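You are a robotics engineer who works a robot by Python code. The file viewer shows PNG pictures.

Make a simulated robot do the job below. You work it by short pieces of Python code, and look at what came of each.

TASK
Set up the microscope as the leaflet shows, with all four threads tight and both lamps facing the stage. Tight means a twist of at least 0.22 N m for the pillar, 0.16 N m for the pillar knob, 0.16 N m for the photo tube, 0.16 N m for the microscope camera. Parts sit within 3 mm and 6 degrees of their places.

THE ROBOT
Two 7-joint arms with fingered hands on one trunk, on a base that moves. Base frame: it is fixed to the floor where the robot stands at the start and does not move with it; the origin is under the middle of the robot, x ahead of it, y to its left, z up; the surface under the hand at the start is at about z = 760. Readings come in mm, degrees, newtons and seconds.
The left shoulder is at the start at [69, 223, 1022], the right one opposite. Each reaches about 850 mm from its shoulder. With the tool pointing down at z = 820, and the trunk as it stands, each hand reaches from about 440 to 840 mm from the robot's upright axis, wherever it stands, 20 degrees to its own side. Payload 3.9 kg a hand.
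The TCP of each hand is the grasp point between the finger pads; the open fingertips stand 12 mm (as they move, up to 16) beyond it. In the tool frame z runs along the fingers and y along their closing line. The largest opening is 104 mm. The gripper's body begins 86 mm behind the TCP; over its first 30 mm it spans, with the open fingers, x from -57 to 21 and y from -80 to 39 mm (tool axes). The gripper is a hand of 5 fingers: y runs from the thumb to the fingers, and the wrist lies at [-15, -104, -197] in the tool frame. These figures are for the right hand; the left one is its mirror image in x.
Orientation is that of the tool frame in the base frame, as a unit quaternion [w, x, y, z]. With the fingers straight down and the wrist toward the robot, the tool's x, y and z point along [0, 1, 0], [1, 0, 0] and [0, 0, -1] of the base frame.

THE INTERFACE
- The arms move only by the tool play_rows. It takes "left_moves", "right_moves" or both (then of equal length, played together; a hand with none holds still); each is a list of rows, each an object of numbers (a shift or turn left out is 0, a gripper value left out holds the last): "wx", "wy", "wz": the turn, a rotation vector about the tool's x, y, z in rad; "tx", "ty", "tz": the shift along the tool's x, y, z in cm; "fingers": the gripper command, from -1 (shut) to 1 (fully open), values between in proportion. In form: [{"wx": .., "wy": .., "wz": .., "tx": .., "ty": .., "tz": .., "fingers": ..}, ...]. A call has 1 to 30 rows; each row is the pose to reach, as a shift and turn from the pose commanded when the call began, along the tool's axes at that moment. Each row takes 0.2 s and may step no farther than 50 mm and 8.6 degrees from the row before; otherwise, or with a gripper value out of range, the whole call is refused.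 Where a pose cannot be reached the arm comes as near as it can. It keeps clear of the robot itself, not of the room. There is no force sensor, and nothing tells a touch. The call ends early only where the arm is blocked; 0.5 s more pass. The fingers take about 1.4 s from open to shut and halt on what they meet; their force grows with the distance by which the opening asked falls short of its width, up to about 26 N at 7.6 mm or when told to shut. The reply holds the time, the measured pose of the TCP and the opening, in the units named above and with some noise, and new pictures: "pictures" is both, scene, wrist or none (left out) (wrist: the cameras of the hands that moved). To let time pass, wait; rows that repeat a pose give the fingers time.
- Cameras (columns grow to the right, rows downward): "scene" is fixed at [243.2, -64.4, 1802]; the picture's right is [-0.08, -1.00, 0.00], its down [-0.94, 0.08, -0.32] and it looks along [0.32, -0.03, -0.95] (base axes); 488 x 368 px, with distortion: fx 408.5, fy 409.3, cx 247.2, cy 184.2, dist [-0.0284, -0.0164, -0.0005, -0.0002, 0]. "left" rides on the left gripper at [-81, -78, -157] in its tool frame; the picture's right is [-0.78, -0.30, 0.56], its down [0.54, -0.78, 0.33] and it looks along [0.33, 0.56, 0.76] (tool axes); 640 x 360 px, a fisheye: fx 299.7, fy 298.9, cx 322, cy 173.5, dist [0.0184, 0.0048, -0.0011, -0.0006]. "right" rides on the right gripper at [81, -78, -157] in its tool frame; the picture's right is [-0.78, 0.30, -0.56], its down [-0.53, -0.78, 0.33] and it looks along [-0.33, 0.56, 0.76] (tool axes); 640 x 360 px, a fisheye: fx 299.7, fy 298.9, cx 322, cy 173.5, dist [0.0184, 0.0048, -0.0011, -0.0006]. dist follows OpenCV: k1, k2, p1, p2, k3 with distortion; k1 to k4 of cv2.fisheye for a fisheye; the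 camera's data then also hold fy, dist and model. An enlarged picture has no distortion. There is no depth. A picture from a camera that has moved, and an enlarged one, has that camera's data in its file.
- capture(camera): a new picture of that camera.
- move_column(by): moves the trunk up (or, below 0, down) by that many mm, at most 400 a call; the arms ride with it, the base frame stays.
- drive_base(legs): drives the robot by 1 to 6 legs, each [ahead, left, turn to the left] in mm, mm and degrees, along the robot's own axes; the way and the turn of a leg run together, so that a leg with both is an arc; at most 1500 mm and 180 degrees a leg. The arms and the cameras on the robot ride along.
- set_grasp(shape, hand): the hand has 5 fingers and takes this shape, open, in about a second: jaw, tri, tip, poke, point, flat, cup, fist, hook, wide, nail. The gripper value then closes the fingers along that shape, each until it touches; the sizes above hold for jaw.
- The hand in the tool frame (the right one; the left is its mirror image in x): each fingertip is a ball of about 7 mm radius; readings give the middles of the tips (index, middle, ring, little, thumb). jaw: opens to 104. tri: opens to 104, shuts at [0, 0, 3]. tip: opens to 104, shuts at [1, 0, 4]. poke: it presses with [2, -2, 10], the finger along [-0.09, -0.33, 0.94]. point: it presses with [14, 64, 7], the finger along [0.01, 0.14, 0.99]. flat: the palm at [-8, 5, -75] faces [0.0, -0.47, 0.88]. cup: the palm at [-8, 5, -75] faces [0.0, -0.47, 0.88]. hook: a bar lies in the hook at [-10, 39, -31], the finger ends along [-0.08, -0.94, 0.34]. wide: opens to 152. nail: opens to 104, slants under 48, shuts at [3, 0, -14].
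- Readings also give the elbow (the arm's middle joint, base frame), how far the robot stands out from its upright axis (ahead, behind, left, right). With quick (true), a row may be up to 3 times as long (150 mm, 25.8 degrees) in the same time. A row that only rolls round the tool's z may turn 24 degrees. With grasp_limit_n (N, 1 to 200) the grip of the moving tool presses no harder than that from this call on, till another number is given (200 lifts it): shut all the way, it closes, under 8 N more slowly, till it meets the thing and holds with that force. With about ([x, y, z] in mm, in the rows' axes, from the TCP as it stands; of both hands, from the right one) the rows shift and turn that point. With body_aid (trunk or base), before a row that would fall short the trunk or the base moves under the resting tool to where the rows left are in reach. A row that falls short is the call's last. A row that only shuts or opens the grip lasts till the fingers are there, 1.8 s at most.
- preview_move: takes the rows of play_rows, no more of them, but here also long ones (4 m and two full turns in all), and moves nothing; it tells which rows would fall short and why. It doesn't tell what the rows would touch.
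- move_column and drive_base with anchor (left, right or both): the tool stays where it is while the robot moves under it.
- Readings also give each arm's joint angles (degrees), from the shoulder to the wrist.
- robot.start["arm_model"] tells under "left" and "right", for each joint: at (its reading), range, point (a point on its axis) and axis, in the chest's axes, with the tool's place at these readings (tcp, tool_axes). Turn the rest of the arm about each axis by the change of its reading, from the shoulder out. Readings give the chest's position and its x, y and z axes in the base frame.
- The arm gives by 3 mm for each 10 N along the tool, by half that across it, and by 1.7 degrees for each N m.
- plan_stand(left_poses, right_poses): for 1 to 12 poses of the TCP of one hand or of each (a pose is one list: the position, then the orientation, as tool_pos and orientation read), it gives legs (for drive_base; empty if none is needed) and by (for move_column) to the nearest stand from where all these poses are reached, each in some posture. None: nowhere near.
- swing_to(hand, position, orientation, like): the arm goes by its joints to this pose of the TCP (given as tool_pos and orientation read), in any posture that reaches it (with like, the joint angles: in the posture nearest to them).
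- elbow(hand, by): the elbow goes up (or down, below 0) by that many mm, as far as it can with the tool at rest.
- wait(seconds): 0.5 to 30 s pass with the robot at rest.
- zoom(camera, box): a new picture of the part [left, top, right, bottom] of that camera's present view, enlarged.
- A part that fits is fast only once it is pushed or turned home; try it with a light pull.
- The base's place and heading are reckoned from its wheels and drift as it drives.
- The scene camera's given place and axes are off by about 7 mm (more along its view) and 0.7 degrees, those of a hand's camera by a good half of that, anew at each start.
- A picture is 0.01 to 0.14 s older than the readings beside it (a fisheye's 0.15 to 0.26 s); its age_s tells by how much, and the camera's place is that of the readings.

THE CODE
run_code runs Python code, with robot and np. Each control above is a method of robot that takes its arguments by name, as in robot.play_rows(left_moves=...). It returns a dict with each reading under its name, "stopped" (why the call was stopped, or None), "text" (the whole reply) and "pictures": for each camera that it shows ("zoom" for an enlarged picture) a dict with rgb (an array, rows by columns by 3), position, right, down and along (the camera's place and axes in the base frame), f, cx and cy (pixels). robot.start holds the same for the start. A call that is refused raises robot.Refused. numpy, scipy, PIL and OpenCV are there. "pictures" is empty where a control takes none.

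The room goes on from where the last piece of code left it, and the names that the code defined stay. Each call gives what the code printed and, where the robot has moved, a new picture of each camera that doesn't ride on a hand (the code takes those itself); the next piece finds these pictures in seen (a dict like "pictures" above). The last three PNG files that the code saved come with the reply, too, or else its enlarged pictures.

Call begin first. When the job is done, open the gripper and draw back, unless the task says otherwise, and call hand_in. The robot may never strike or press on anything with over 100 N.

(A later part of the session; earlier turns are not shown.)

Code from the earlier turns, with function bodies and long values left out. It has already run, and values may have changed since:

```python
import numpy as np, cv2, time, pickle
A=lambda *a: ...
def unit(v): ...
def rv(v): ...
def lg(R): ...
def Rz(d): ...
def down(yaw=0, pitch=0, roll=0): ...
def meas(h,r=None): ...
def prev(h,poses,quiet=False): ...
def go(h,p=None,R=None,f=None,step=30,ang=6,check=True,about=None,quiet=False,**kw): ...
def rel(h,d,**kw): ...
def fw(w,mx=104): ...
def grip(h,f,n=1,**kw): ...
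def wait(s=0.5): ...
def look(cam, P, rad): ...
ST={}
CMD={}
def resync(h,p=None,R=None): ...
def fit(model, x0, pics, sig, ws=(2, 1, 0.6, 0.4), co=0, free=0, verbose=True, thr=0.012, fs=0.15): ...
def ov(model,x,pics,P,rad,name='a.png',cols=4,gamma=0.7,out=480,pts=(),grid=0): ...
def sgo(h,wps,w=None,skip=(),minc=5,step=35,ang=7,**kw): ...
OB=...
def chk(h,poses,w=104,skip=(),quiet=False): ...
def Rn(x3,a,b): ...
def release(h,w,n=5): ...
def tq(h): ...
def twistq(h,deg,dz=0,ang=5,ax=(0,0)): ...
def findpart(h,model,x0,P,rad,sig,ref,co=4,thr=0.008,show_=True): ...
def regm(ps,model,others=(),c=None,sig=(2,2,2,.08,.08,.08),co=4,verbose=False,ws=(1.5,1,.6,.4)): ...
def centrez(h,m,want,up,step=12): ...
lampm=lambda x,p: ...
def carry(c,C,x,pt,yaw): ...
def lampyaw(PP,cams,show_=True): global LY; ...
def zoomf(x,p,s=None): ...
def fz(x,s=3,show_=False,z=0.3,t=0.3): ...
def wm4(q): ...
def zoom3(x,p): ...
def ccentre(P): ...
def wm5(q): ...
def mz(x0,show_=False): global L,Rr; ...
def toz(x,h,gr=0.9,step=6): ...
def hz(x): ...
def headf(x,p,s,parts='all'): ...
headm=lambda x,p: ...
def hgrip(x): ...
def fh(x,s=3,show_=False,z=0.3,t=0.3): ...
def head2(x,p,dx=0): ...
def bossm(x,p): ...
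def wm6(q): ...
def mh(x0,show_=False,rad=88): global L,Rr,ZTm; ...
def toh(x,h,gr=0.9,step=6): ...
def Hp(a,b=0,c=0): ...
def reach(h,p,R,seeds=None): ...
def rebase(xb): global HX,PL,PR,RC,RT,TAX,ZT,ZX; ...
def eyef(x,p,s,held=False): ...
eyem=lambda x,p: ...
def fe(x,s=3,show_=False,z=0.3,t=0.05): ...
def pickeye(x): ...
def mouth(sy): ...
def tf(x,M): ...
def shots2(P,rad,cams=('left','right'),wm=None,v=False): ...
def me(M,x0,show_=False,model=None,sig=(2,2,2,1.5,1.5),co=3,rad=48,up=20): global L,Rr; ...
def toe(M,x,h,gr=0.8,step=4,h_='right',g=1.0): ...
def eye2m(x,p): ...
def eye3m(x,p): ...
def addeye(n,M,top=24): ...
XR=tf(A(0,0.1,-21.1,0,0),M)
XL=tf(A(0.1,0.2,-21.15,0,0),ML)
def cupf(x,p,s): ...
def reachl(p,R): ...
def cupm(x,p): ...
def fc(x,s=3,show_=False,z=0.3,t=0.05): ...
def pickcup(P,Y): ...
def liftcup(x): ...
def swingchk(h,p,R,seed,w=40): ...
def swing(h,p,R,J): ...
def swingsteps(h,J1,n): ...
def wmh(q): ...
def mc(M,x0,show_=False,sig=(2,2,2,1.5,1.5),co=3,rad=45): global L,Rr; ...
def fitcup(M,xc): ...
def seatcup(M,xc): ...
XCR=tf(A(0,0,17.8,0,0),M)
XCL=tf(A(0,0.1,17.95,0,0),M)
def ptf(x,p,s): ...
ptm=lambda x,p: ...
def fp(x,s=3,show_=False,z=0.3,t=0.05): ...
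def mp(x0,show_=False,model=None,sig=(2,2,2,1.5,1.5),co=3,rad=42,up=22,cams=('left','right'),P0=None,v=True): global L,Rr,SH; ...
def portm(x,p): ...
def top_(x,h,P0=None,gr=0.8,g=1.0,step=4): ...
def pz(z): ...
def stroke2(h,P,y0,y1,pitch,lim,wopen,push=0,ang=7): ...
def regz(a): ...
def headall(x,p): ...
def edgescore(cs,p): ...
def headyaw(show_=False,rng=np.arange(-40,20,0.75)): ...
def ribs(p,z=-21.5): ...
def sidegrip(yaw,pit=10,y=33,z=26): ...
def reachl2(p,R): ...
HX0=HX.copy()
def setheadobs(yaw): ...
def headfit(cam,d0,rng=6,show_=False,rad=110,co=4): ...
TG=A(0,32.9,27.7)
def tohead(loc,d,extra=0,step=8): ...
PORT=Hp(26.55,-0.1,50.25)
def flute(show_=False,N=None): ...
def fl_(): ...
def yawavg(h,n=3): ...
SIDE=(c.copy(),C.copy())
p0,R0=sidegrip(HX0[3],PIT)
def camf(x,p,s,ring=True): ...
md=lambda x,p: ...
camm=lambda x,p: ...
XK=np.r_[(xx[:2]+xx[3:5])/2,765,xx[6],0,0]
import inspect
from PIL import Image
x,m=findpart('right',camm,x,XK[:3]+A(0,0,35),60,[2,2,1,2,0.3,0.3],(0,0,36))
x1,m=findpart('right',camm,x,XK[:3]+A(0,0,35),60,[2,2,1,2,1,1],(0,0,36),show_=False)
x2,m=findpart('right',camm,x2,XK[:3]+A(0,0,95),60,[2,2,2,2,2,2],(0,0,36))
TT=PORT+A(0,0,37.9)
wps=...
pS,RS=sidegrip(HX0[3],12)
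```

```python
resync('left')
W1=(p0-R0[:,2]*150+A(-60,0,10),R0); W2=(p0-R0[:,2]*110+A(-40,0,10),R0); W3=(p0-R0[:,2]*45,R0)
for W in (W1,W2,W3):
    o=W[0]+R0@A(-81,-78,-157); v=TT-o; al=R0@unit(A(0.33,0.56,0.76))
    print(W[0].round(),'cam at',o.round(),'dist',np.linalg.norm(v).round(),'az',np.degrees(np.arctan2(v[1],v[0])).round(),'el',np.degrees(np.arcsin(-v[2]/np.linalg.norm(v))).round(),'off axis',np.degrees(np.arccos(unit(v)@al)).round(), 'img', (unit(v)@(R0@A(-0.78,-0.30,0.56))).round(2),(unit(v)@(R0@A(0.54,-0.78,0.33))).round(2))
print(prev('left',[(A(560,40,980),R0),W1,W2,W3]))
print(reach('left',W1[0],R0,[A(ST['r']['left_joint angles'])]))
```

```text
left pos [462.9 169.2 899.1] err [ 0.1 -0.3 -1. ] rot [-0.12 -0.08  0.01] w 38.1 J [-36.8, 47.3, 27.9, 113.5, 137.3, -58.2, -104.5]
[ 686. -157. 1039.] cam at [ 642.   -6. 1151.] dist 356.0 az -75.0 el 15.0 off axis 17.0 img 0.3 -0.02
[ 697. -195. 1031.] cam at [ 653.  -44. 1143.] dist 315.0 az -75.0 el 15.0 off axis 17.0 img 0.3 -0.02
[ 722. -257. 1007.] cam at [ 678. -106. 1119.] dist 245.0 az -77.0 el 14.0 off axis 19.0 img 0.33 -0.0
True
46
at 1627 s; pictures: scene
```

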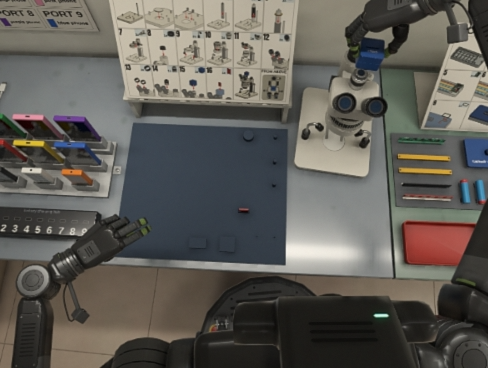

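```python
r=sgo('left',[(A(560,40,980),R0),W1],w=40)
grip('left',fw(101),n=2)
r=sgo('left',[W2],w=101)
print(ST['r']['left_joint angles'], ST['r']['left_elbow'])
a=look('left',Hp(10,0,70),120); Image.fromarray(a['rgb']).resize((1280,720)).save('a.png') if 'rgb' in a else print(a.keys())
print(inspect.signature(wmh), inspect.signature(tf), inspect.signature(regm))
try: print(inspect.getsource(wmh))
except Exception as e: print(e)
print(XL,XR,XCL,XCR)
```

```text
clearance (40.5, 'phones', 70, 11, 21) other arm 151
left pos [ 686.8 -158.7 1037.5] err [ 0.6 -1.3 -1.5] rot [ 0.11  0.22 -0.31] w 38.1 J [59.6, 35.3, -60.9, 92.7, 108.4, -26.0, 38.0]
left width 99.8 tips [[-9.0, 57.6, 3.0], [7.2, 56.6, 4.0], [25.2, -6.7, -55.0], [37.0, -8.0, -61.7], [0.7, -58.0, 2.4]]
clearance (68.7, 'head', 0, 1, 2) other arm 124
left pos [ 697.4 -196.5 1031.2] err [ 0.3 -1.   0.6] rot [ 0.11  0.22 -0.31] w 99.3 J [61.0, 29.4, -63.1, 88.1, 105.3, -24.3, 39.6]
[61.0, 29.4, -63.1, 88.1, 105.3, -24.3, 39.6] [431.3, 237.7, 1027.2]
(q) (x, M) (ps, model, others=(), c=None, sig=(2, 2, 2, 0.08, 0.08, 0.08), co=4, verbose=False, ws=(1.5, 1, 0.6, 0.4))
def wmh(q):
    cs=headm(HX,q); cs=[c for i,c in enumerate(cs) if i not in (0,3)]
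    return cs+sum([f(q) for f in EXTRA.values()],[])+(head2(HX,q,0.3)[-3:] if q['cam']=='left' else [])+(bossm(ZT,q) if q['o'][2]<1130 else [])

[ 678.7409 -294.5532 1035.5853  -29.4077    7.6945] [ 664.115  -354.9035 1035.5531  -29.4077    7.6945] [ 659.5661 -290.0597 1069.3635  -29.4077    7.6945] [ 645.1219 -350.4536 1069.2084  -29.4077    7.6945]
at 1635 s; pictures: scene, a.png
```

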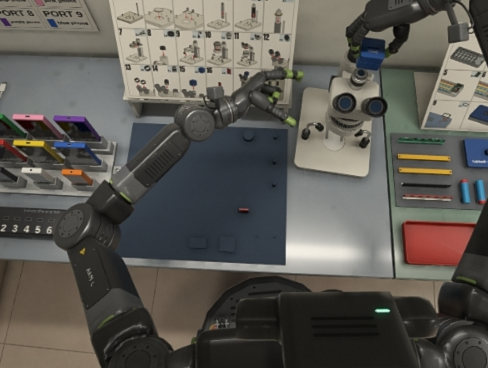

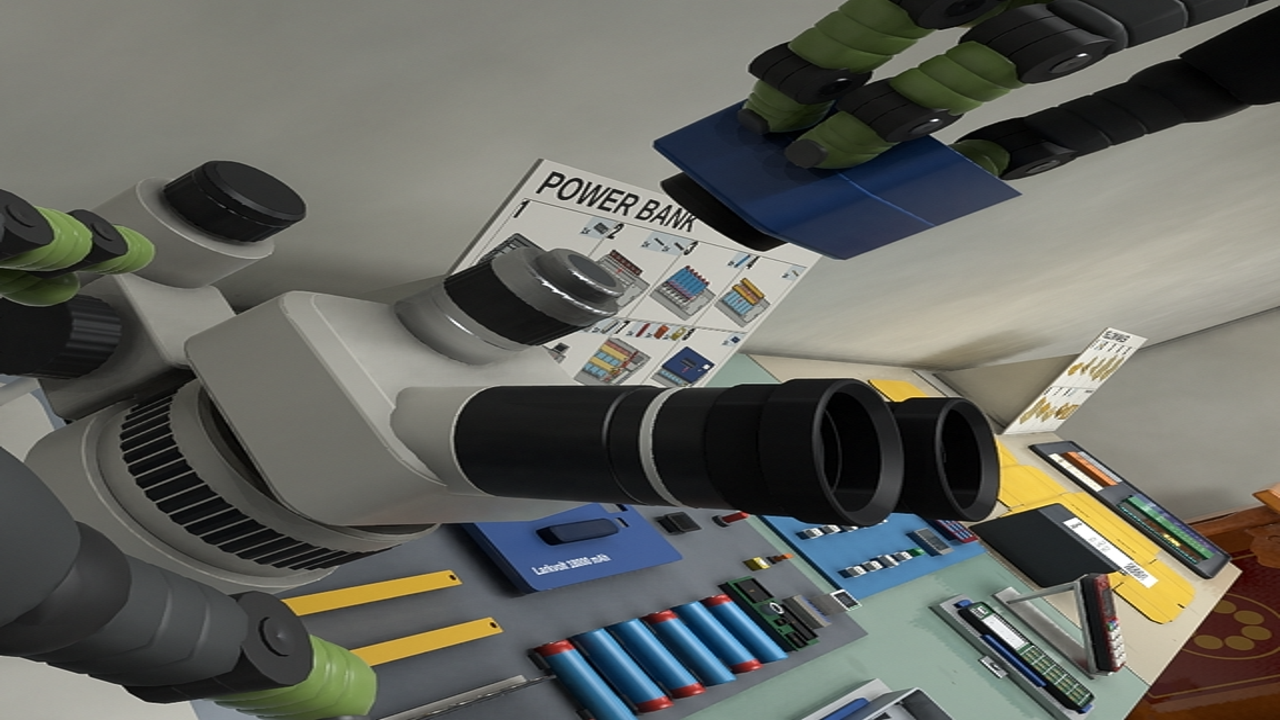

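```python
HC=HX0.copy(); HC[3]+=0.9
PC=HC[:3]+Rz(HC[3])@A(26.55,-0.1,50.25); TC=PC+A(0,0,37.9); print(PC,TC)
wmt=lambda q:headall(HC,q)+ptm(np.r_[PC,0,0],q)
wait(0.5)
SH=[look(c,Hp(-5,0,65),100) for c in ('left','right')]
ov(lambda x,p:wmt(p)+camm(x,p),np.r_[TC+A(0,0,40),-13,0,0],SH,Hp(-5,0,65),100,out=800,gamma=0.6)
```

```text
[ 730.2571 -337.9822 1021.3   ] [ 730.2571 -337.9822 1059.2   ]
at 1635 s; pictures: scene, a.png
```

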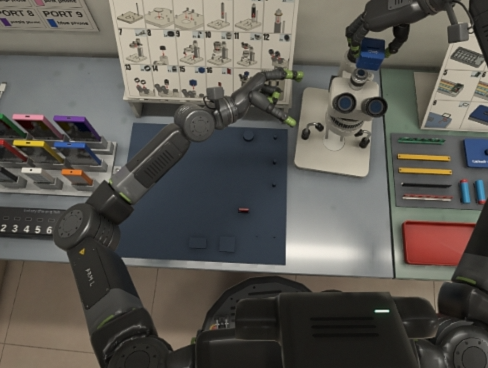

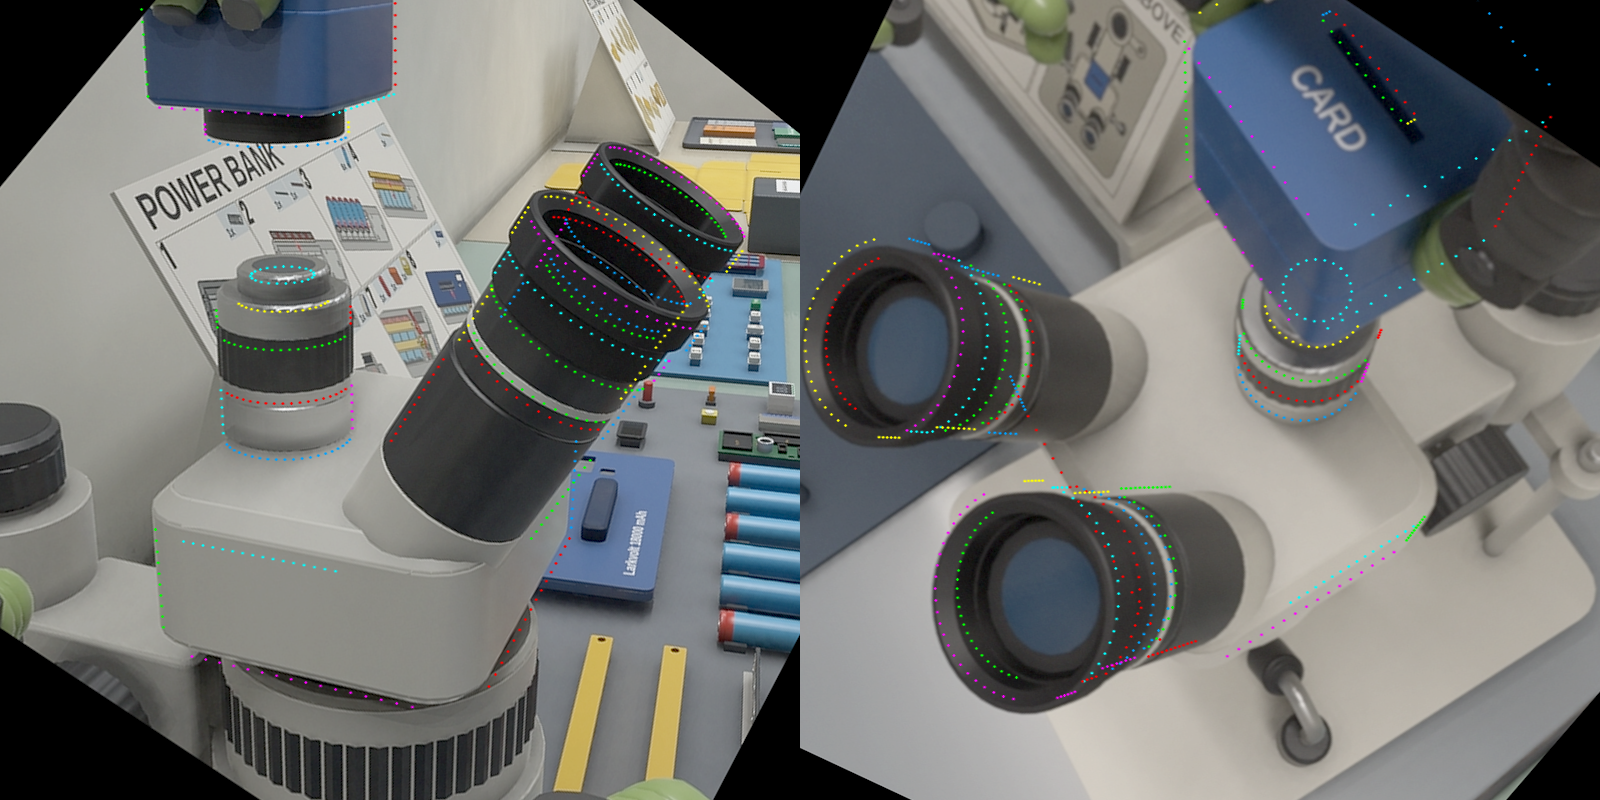

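```python
def wmt(q):
    t=ptm(np.r_[PC,0,0],q)
    return headall(HC,q)+(t if q['cam']=='left' else t[:0])
def mc(x0,show_=False,cams=('left','right'),sig=(2,2,2,2,1.5,1.5),co=3,rad=50,v=True):
    global SH
    Cn=TC+A(0,0,x0[2]/2+15); wait(0.5); SH=[]
    for c in cams:
        a=look(c,Hp(-10,0,55),100); b=look(c,Cn,rad+8)
        xr=regm([a,b],wmt,c=Hp(-10,0,60),verbose=show_,sig=(2.5,2.5,2.5,.15,.15,.15),ws=(2,1.4,1,.6,.4)); SH.append(b)
        if show_: print(c,xr.round(2))
    f=lambda x,p:camm(np.r_[TC+x[:3],x[3:]],p)
    x=fit(f,x0,SH,sig,co=co,thr=0.006,verbose=v)
    if show_: ov(lambda x,p:f(x,p)+ptm(np.r_[PC,0,0],p),x,SH,Cn,rad,out=800,gamma=0.6)
    return x
x=mc(A(0,0,40,-13,0,0),True,rad=60)
```

```text
fit [ 0.07 -0.5   0.02 -0.07 -0.17  0.  ] med [0.11, 0.12] n [462, 196] 
left [ 0.65 -1.91  1.56  0.05 -0.67 -0.02]
fit [ 0.08 -0.    0.07 -0.09 -0.09  0.04] med [0.13, 0.13] n [357, 135] 
right [-1.73 -0.69  0.12 -0.1  -0.29  0.33]
fit [  1.65  -2.41  38.22 -13.73  -0.11   1.21] med [0.11, 0.1] n [105, 84]
at 1636 s; pictures: scene, a.png
```

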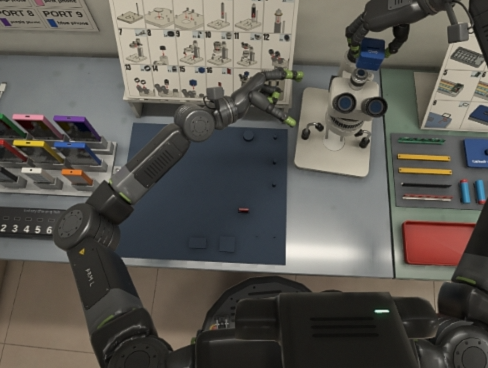

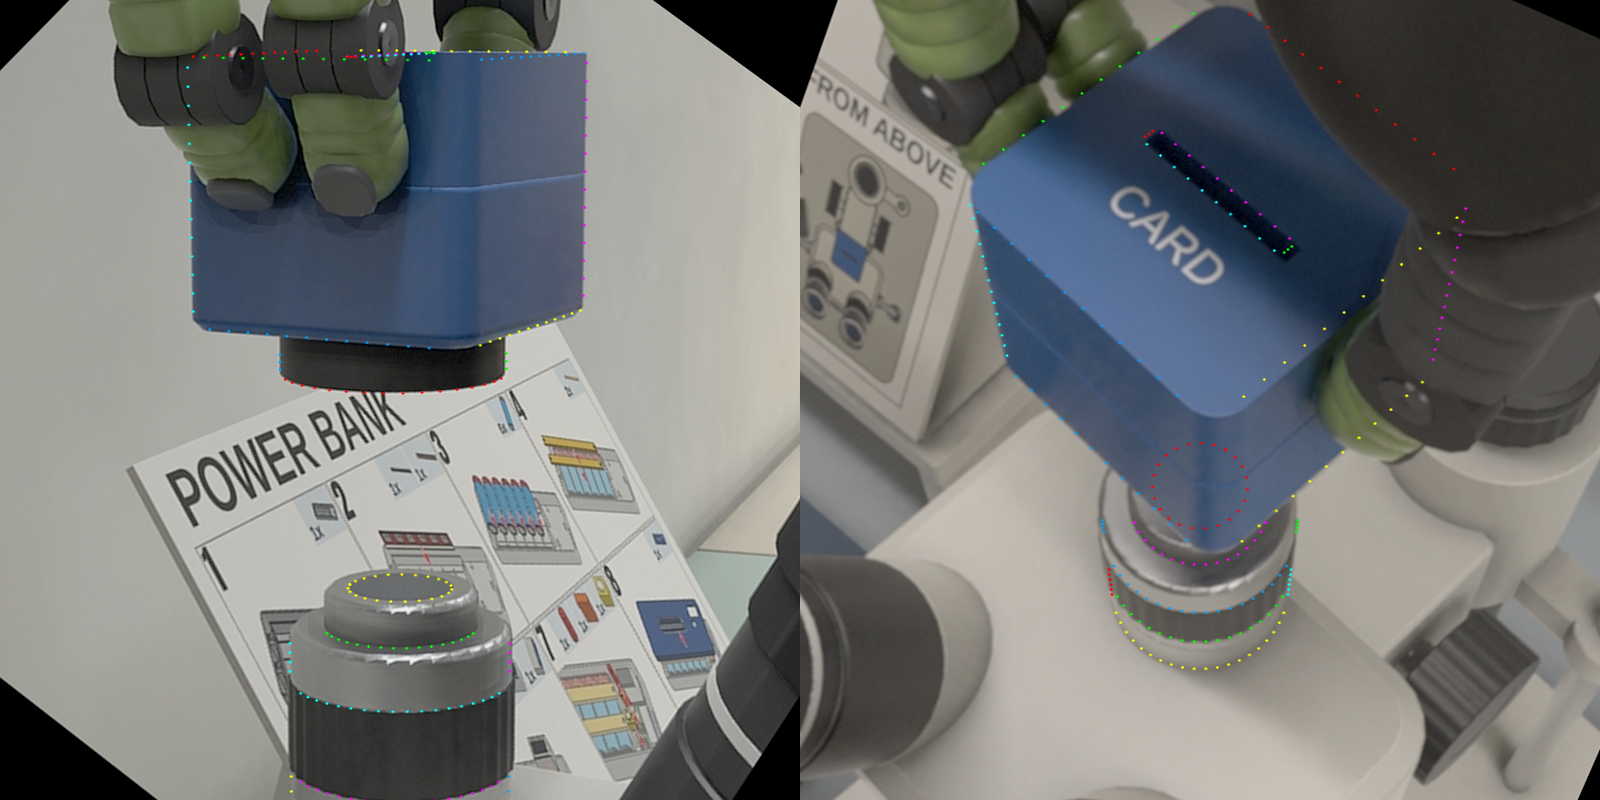

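```python
def topc(x,h,yaw=None,gr=0.8,g=1.0,step=4):
    yaw=x[3] if yaw is None else yaw
    c,C=CMD['right']; p=TC+x[:3]
    dR=rv(lg(Rn(x[3],0,0)@Rn(*x[3:6]).T)*gr); dR=Rz(yaw-x[3])@dR
    q=TC+A(x[0]*(1-g),x[1]*(1-g),h)
    go('right',q+dR@(c-p),dR@C,step=step,ang=4)
    return A(0,0,h,yaw,0,0)
print([ (j['range']) for j in robot.start['arm_model']['right']['joints']] if 'joints' in robot.start['arm_model']['right'] else robot.start['arm_model']['right'].keys())
for y in (85,90,95,100,105):
    print(y,prev('right',[(TC+A(0,0,45),down(y))],quiet=True))
x0=topc(x,14,step=10); x=mc(x0,False)
```

```text
dict_keys(['at', 'range', 'point', 'axis', 'slides', 'tcp', 'tool_axes'])
85 True
90 True
95 True
100 True
105 True
right pos [ 728.2 -336.2 1114.4] err [-0.4  0.5  0.1] rot [ 0.19 -0.11  0.17] w 39.4 J [97.9, 38.5, -71.6, 62.8, 113.1, -86.5, -47.5]
fit [ -1.6    1.34  15.14 -13.99  -0.14  -0.15] med [0.09, 0.06] n [107, 83]
at 1638 s; pictures: scene, 3070_zoom.png, 3071_zoom.png, 3072_zoom.png
```

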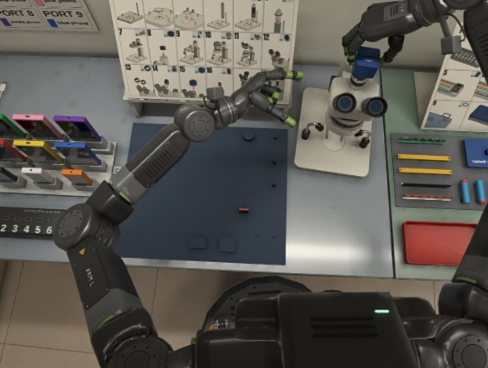

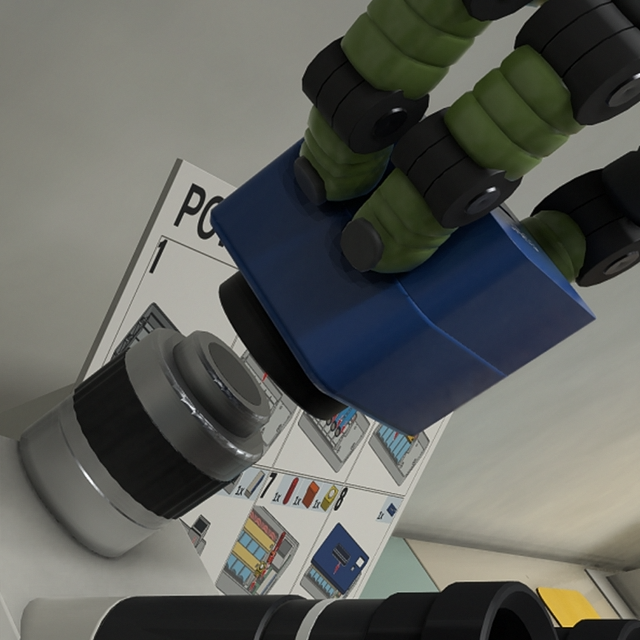

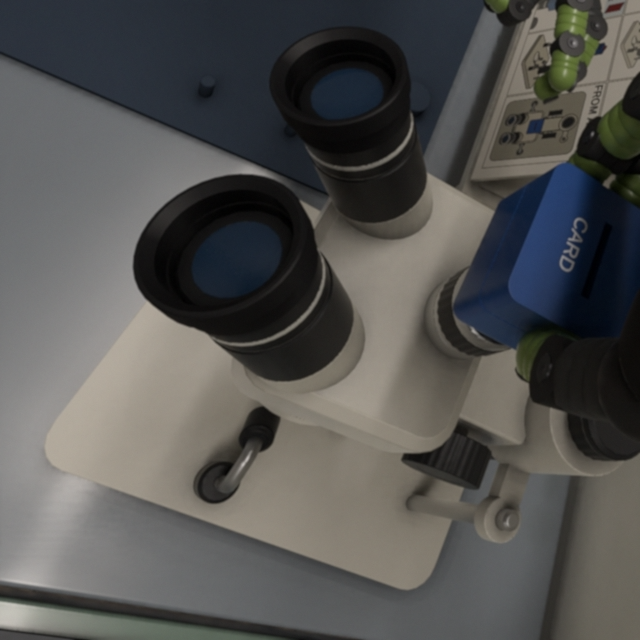

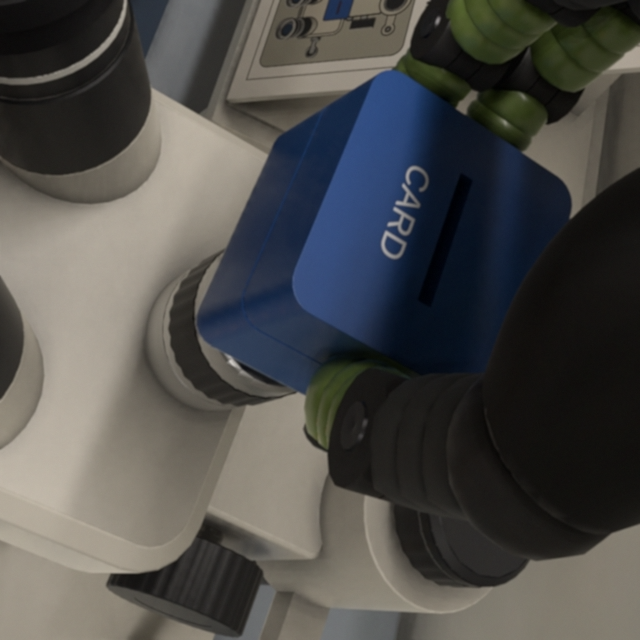

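```python
print(chk('right',[(TC+A(0,0,45),down(96.5))],w=46,skip=('port',)))
x0=topc(x,11,yaw=6.5,g=0.7,step=6); x=mc(x0,True)
```

```text
clearance (39.6, 'cupL0', 1, 0, 1) other arm 98
(39.6, 'cupL0', 1, 0, 1)
right pos [ 729.4 -336.3 1110.5] err [-0.4  1.2  0.3] rot [0.27 0.15 0.12] w 39.4 J [99.0, 29.9, -72.0, 46.0, 117.4, -100.1, -71.0]
fit [ 0.07 -0.52  0.02 -0.07 -0.16 -0.  ] med [0.11, 0.11] n [451, 168] 
left [ 0.72 -1.77  1.51  0.07 -0.66 -0.02]
fit [ 0.    0.23 -0.19  0.07 -0.06  0.06] med [0.11, 0.15] n [365, 75] 
right [-1.02 -0.67 -0.22  0.12 -0.31  0.34]
fit [-0.64  1.37 11.44  6.25  0.5   0.1 ] med [0.08, 0.1] n [110, 86]
at 1640 s; pictures: scene, a.png
```

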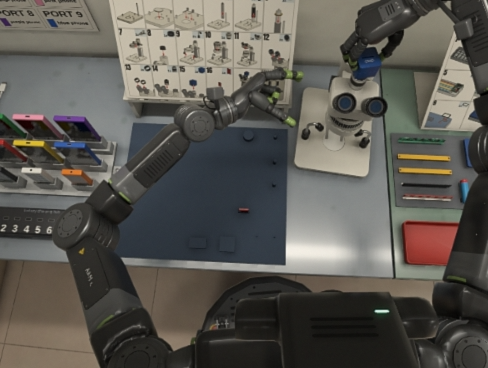

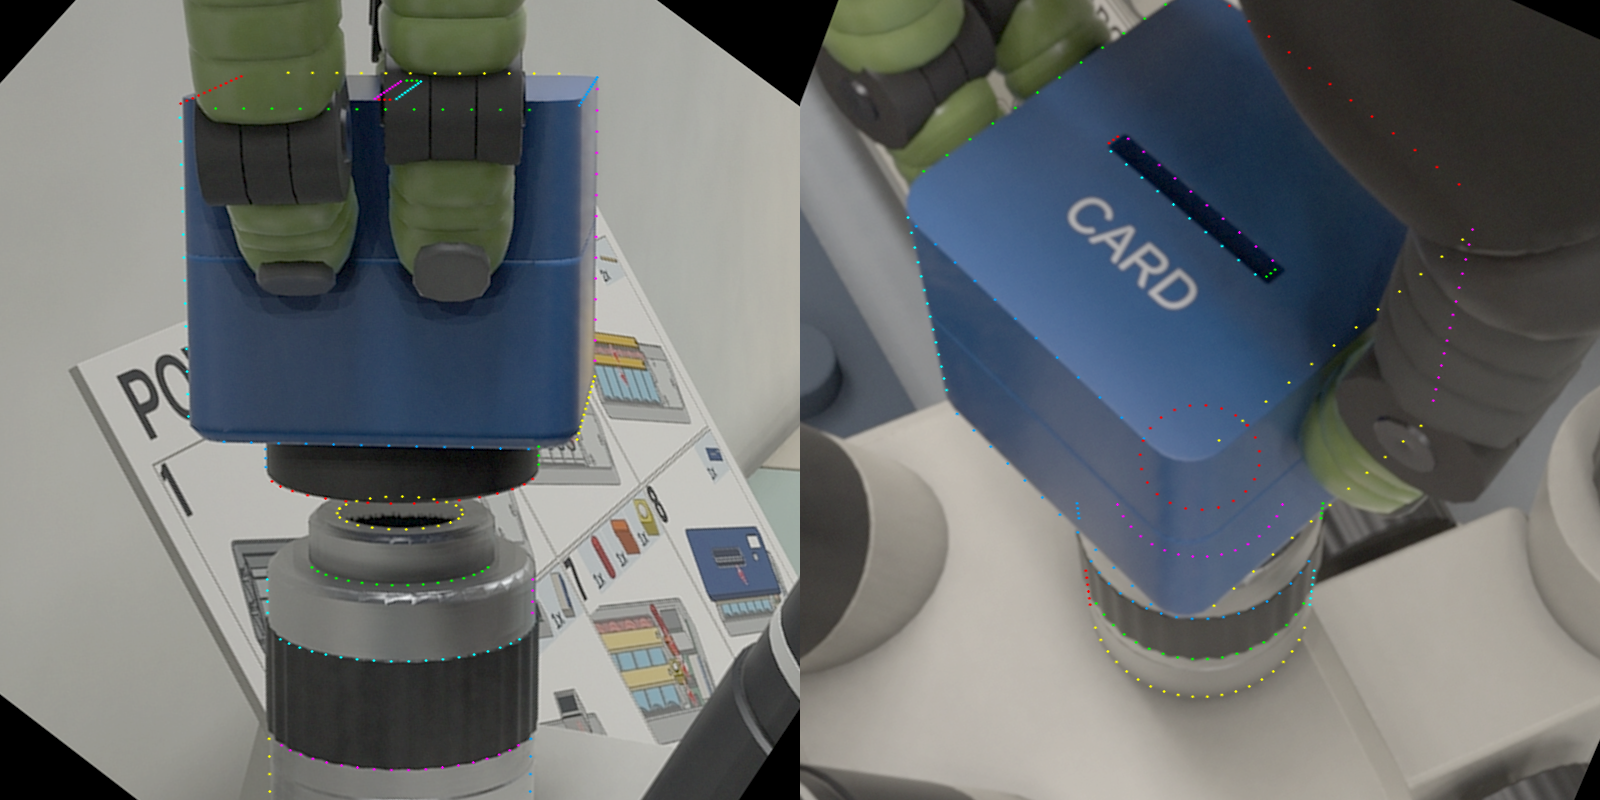

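```python
x0=topc(x,8,g=0.8,gr=0.6,step=3); x=mc(x0,False)
if np.hypot(x[0],x[1])>0.6:
    x0=topc(x,7.5,g=0.8,gr=0.5,step=3); x=mc(x0,False)
x0=topc(x,4.5,g=0.7,gr=0,step=2); x=mc(x0,True)
print(ST['r']['right_fingertips'])
```

```text
right pos [ 729.5 -338.4 1105. ] err [-0.6  0.3 -1.7] rot [ 0.24 -0.01 -0.22] w 39.4 J [98.6, 30.2, -72.0, 46.4, 117.0, -99.6, -71.3]
fit [ 1.27  0.33  7.79  6.13  0.27 -0.28] med [0.14, 0.12] n [110, 90] 
right pos [ 729.4 -338.5 1105.5] err [ 0.5  0.3 -0.9] rot [ 0.26  0.12 -0.22] w 39.4 J [98.5, 30.5, -71.9, 47.2, 117.0, -99.3, -70.9]
fit [-0.14  0.67  7.13  6.23  0.08 -0.23] med [0.11, 0.09] n [109, 88] 
right pos [ 730.3 -340.1 1104. ] err [ 1.3 -0.8  0.2] rot [ 0.38  0.13 -0.22] w 39.4 J [98.3, 30.4, -71.8, 46.7, 116.9, -99.4, -71.3]
fit [ 0.06 -0.55 -0.   -0.07 -0.16  0.01] med [0.11, 0.1] n [437, 150] 
left [ 0.58 -1.92  1.55  0.05 -0.66 -0.01]
fit [ 0.06  0.12 -0.03  0.03 -0.1   0.05] med [0.12, 0.14] n [378, 67] 
right [-1.66 -0.51  0.09  0.08 -0.39  0.38]
fit [ 0.8  -0.47  5.5   6.44  0.19 -0.44] med [0.09, 0.1] n [112, 93] 
[[9.0, 26.7, 4.6], [-8.7, 27.0, 3.7], [-24.5, -3.9, -66.1], [-36.5, -5.3, -70.7], [-0.3, -28.0, 2.9]]
at 1644 s; pictures: scene, a.png
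```

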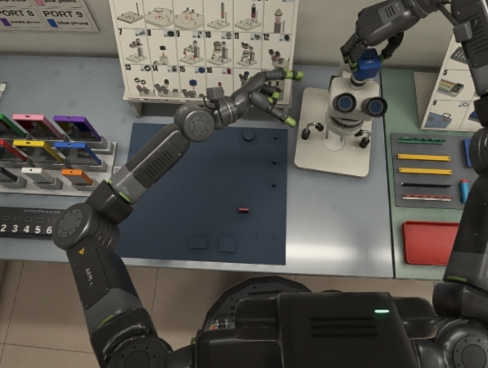

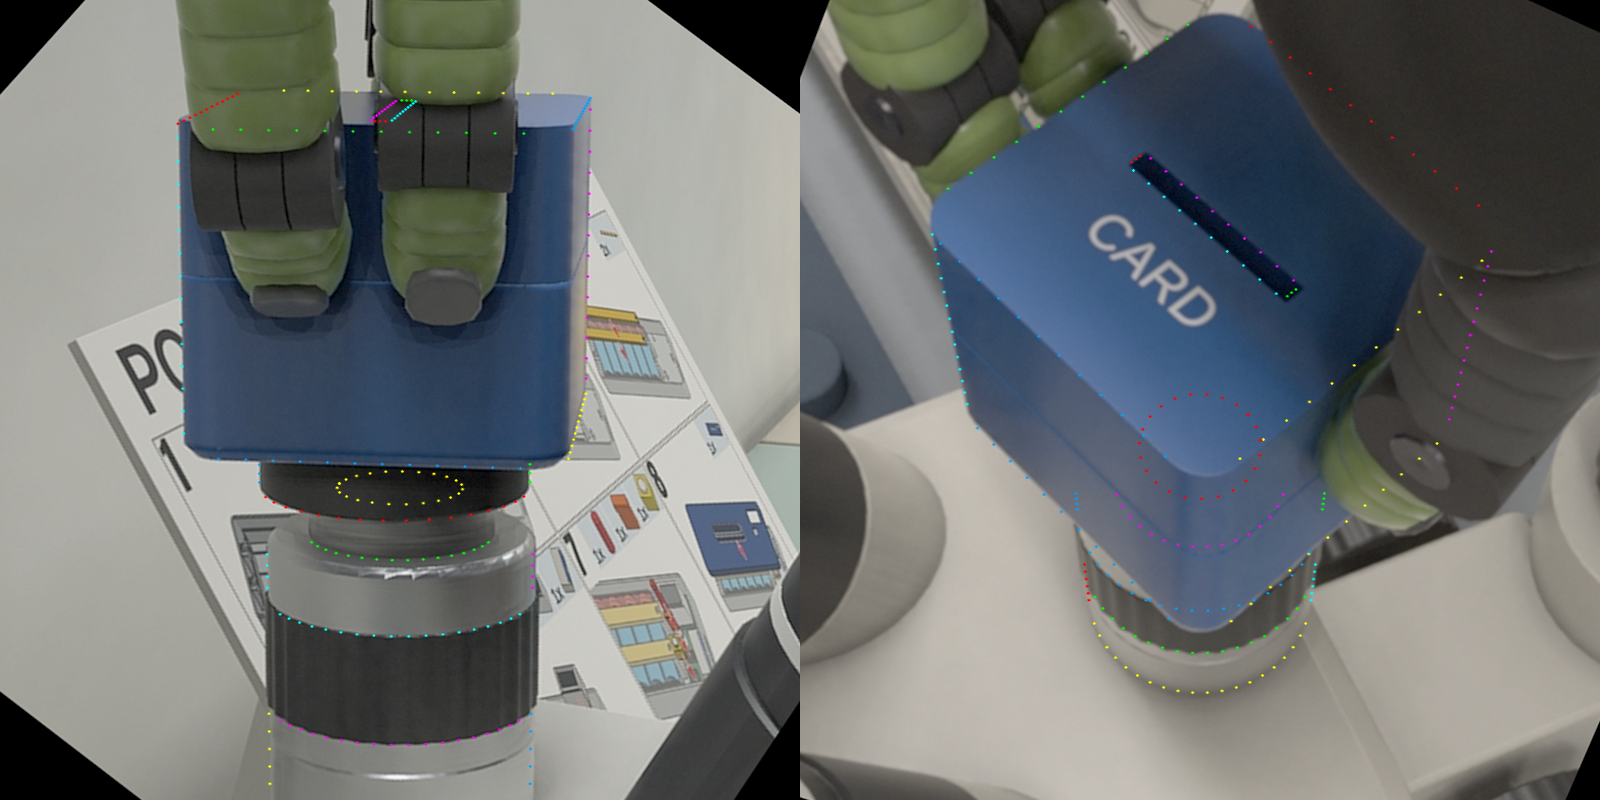

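```python
rel('right',A(-0.5,0.3,-1.5),step=2); x=mc(A(0,0,4,6.4,0,0),False)
rel('right',A(-x[0]*0.5,-x[1]*0.5,-1.5),step=2); x=mc(A(0,0,3,6.4,0,0),False)
rel('right',A(-x[0]*0.5,-x[1]*0.5,-1.0),step=2); x=mc(A(0,0,3,6.4,0,0),True)
print(ST['r']['right_fingertips'],CMD['right'][0]-TC)
```

```text
right pos [ 729.3 -339.2 1102.9] err [ 0.8 -0.2  0.6] rot [ 0.26  0.24 -0.11] w 39.4 J [98.1, 30.8, -71.8, 47.8, 116.9, -99.0, -70.9]
fit [-0.6   0.19  3.92  6.45  0.01 -0.79] med [0.13, 0.09] n [111, 92] 
right pos [ 729.6 -337.8 1102. ] err [0.8 1.3 1.2] rot [ 0.26  0.24 -0.11] w 39.0 J [97.9, 30.7, -71.8, 47.6, 116.8, -99.0, -71.0]
fit [-0.29  0.39  2.38  6.56 -0.02  0.07] med [0.15, 0.08] n [115, 94] 
right pos [ 729.7 -337.9 1101.8] err [0.7 1.4 2. ] rot [ 0.15  0.12 -0.11] w 39.0 J [97.9, 30.7, -71.8, 47.5, 116.8, -99.0, -71.1]
fit [ 0.1  -0.39  0.07 -0.08 -0.19 -0.01] med [0.11, 0.11] n [446, 157] 
left [-0.93 -2.01  1.26  0.04 -0.62 -0.07]
fit [ 0.09  0.    0.09 -0.01 -0.12  0.03] med [0.13, 0.15] n [375, 70] 
right [-1.08 -0.01 -0.25  0.03 -0.42  0.3 ]
fit [-0.21  0.2   2.57  6.58 -0.14  0.18] med [0.09, 0.07] n [111, 95] 
[[9.0, 26.7, 4.6], [-8.4, 28.7, 4.2], [-24.5, -3.9, -66.1], [-36.5, -5.3, -70.7], [-0.3, -28.0, 2.9]] [-1.2736 -1.3115 40.6006]
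at 1647 s; pictures: scene, a.png
```

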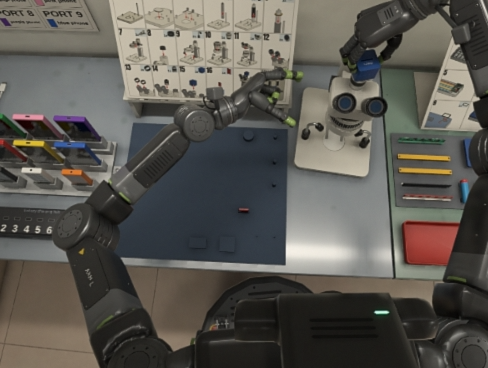

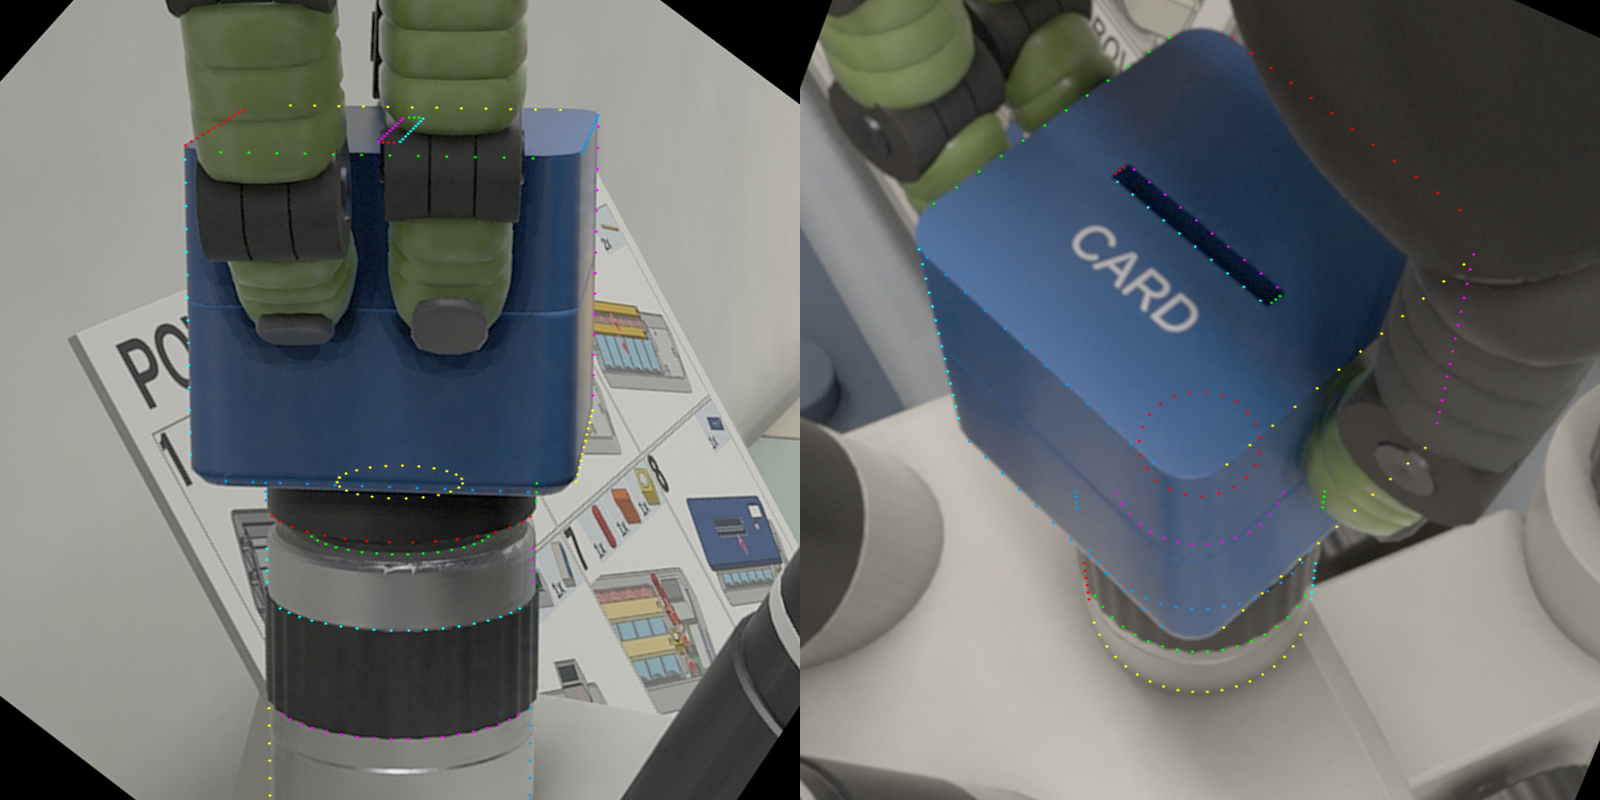

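```python
print(chk('right',[(CMD['right'][0],down(y)) for y in (96,70,45,20,6)],w=46,skip=('port',)))
r=twistq('right',-90,-0.2,ang=5,ax=(0.1,0.2)); print(r['stopped'])
tq('right')
x=mc(A(0,0,2.2,-83.5,0,0),True)
```

```text
clearance (31.3, 'cupR0', 40, 4, 5) other arm 96
(31.3, 'cupR0', 40, 4, 5)
None
   yaw 7.0 lag cam -0.18 read -0.18 tips [ 8.4 28.   4.2] [-7.7 27.3  3.5] [ -0.3 -28.    2.9]
fit [ 0.1  -0.89  0.01 -0.08 -0.23 -0.11] med [0.09, 0.1] n [450, 154] 
left [-1.09 -2.37  1.34  0.03 -0.64 -0.51]
fit [ 0.05 -0.14 -0.26 -0.03 -0.09 -0.03] med [0.13, 0.11] n [317, 26] 
right [-1.88 -0.33 -0.21 -0.1  -0.24 -0.24]
fit [ -0.3   -0.1    2.51 -82.12  -0.1   -0.  ] med [0.06, 0.1] n [144, 92]
at 1652 s; pictures: scene, a.png
```

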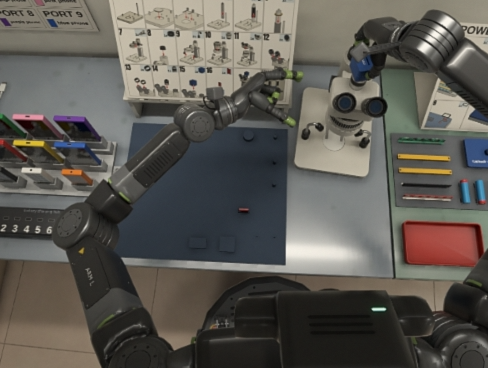

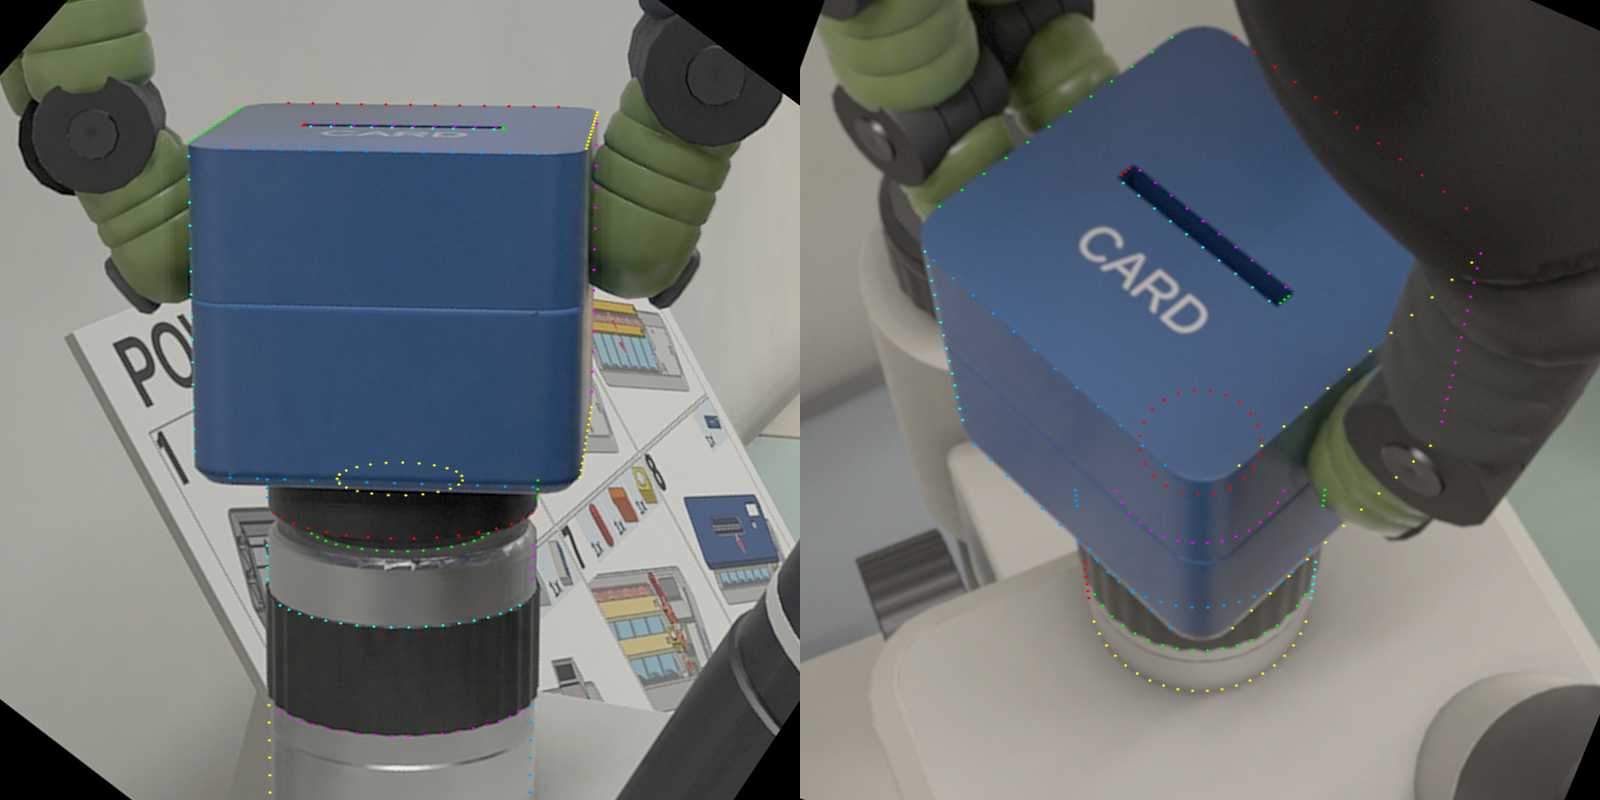

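```python
r=twistq('right',-25,-0.05,ang=5,ax=(0.1,0.2)); tq('right')
rel('right',A(0,0,1.7),quiet=True)
release('right',76,n=4)
x=mc(A(0,0,2.2,-107,0,0),True)
print(headyaw())
```

```text
yaw -18.0 lag cam 0.07 read 0.03 tips [10.5 27.8  3.6] [-10.5  27.7   4.4] [  0.9 -28.8   2.7]
right width 76.5
fit [ 0.09 -0.62  0.02 -0.07 -0.19 -0.07] med [0.09, 0.1] n [440, 158] 
left [-0.87 -2.13  1.34 -0.02 -0.62 -0.53]
fit [ 0.11 -0.1   0.05 -0.05 -0.16 -0.04] med [0.09, 0.2] n [306, 44] 
right [ 0.75 -2.05  0.1  -0.23 -0.56 -0.29]
fit [  -0.4    -0.02    2.49 -106.98   -0.09    0.03] med [0.05, 0.06] n [147, 112] 
[ 0.17  0.06 -0.65  0.31 -0.44  0.06]
at 1657 s; pictures: scene, a.png
```

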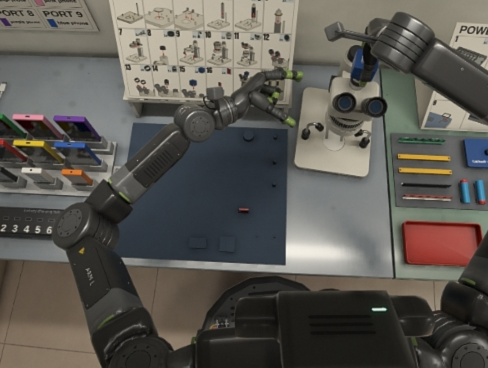

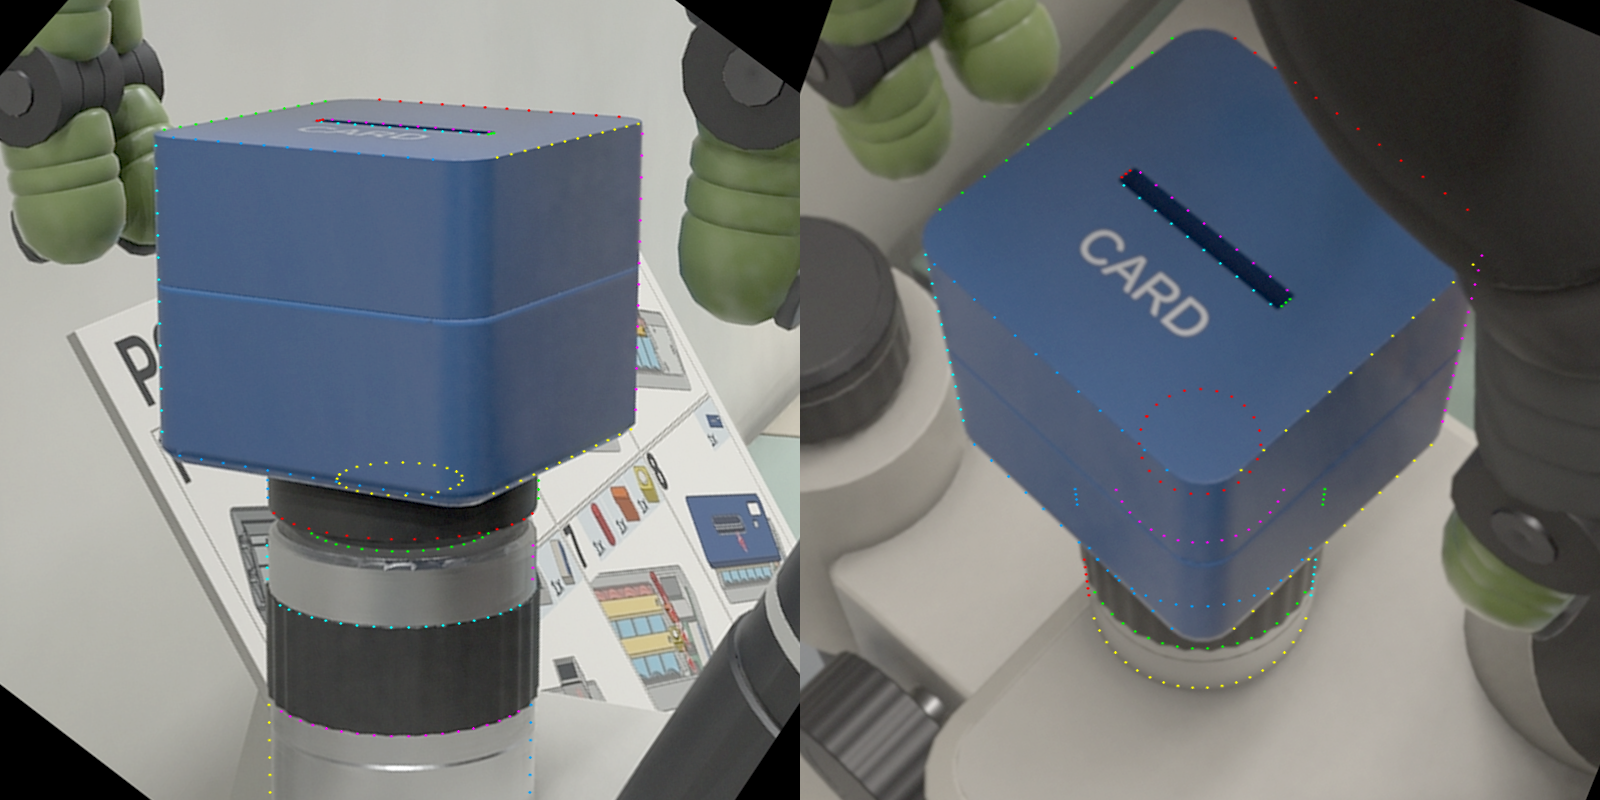

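```python
KP=CMD['right'][0].copy(); print(KP-TC)
print(chk('right',[(KP,down(y)) for y in (-18,0,20,45,73)],w=76,skip=('port',)))
def kcentre(x,show_=False):
    xx_,m=findpart('right',camm,np.r_[TC+x[:3],x[3:]],TC+A(0,0,35),55,[2,2,1.5,2,0.5,0.5],(0,0,36),show_=show_)
    return xx_,m
go('right',KP,down(73),ang=8,check=False)
xx_,m=kcentre(x); print(xx_[3:])
```

```text
[-1.6183 -1.1584 42.0506]
clearance (18.1, 'cupR0', 40, 1, 5) other arm 86
(18.1, 'cupR0', 40, 1, 5)
right pos [ 729.7 -339.  1101.7] err [1.1 0.1 0.4] rot [ 0.45 -0.07  0.09] w 76.5 J [97.9, 40.2, -73.0, 66.1, 111.7, -83.5, -43.5]
fit [ 728.71 -338.01 1061.39 -107.46   -0.5     0.18] med [0.05] n [110] 
in tool [-1.2  0.4  4.4] tips [[9.6, 45.3, 4.2], [-8.8, 45.0, 4.4], [-0.2, -46.7, 3.1]]
[-107.4574   -0.4991    0.1793]
at 1660 s; pictures: scene, 3148_zoom.png
```

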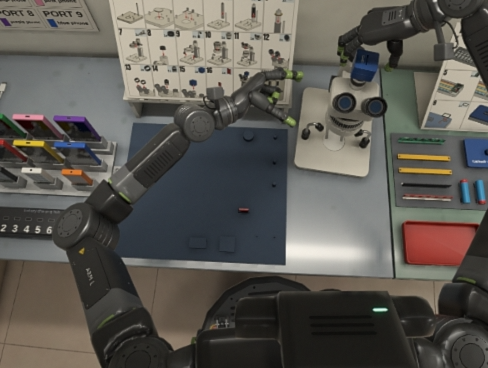

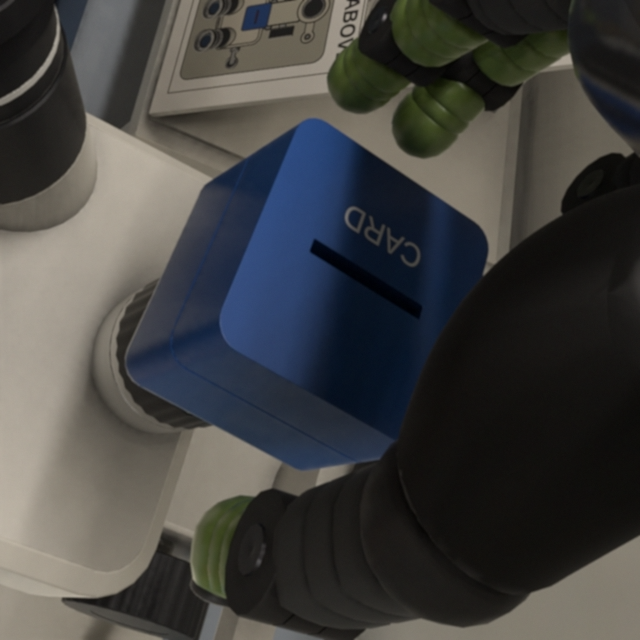

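```python
print(TG)
r=sgo('left',[W3],w=101,skip=('head',))
xh,loc=headfit('left',0,rng=3,show_=True)
```

```text
[ 0.  32.9 27.7]
clearance (27.8, 'tubeL2', 40, 2, 3) other arm 74
left pos [ 722.5 -257.9 1005. ] err [ 0.2 -0.6 -2.1] rot [ 0.11  0.22 -0.31] w 99.3 J [61.4, 17.6, -63.5, 76.0, 104.1, -23.7, 35.5]
left head [ 0.5  -1.76  0.63  0.45 -0.64  0.03] tcp in head [-0.2 76.4 34.1] tool y in head [ 1.    -0.011 -0.006]
at 1662 s; pictures: scene, left.png
```

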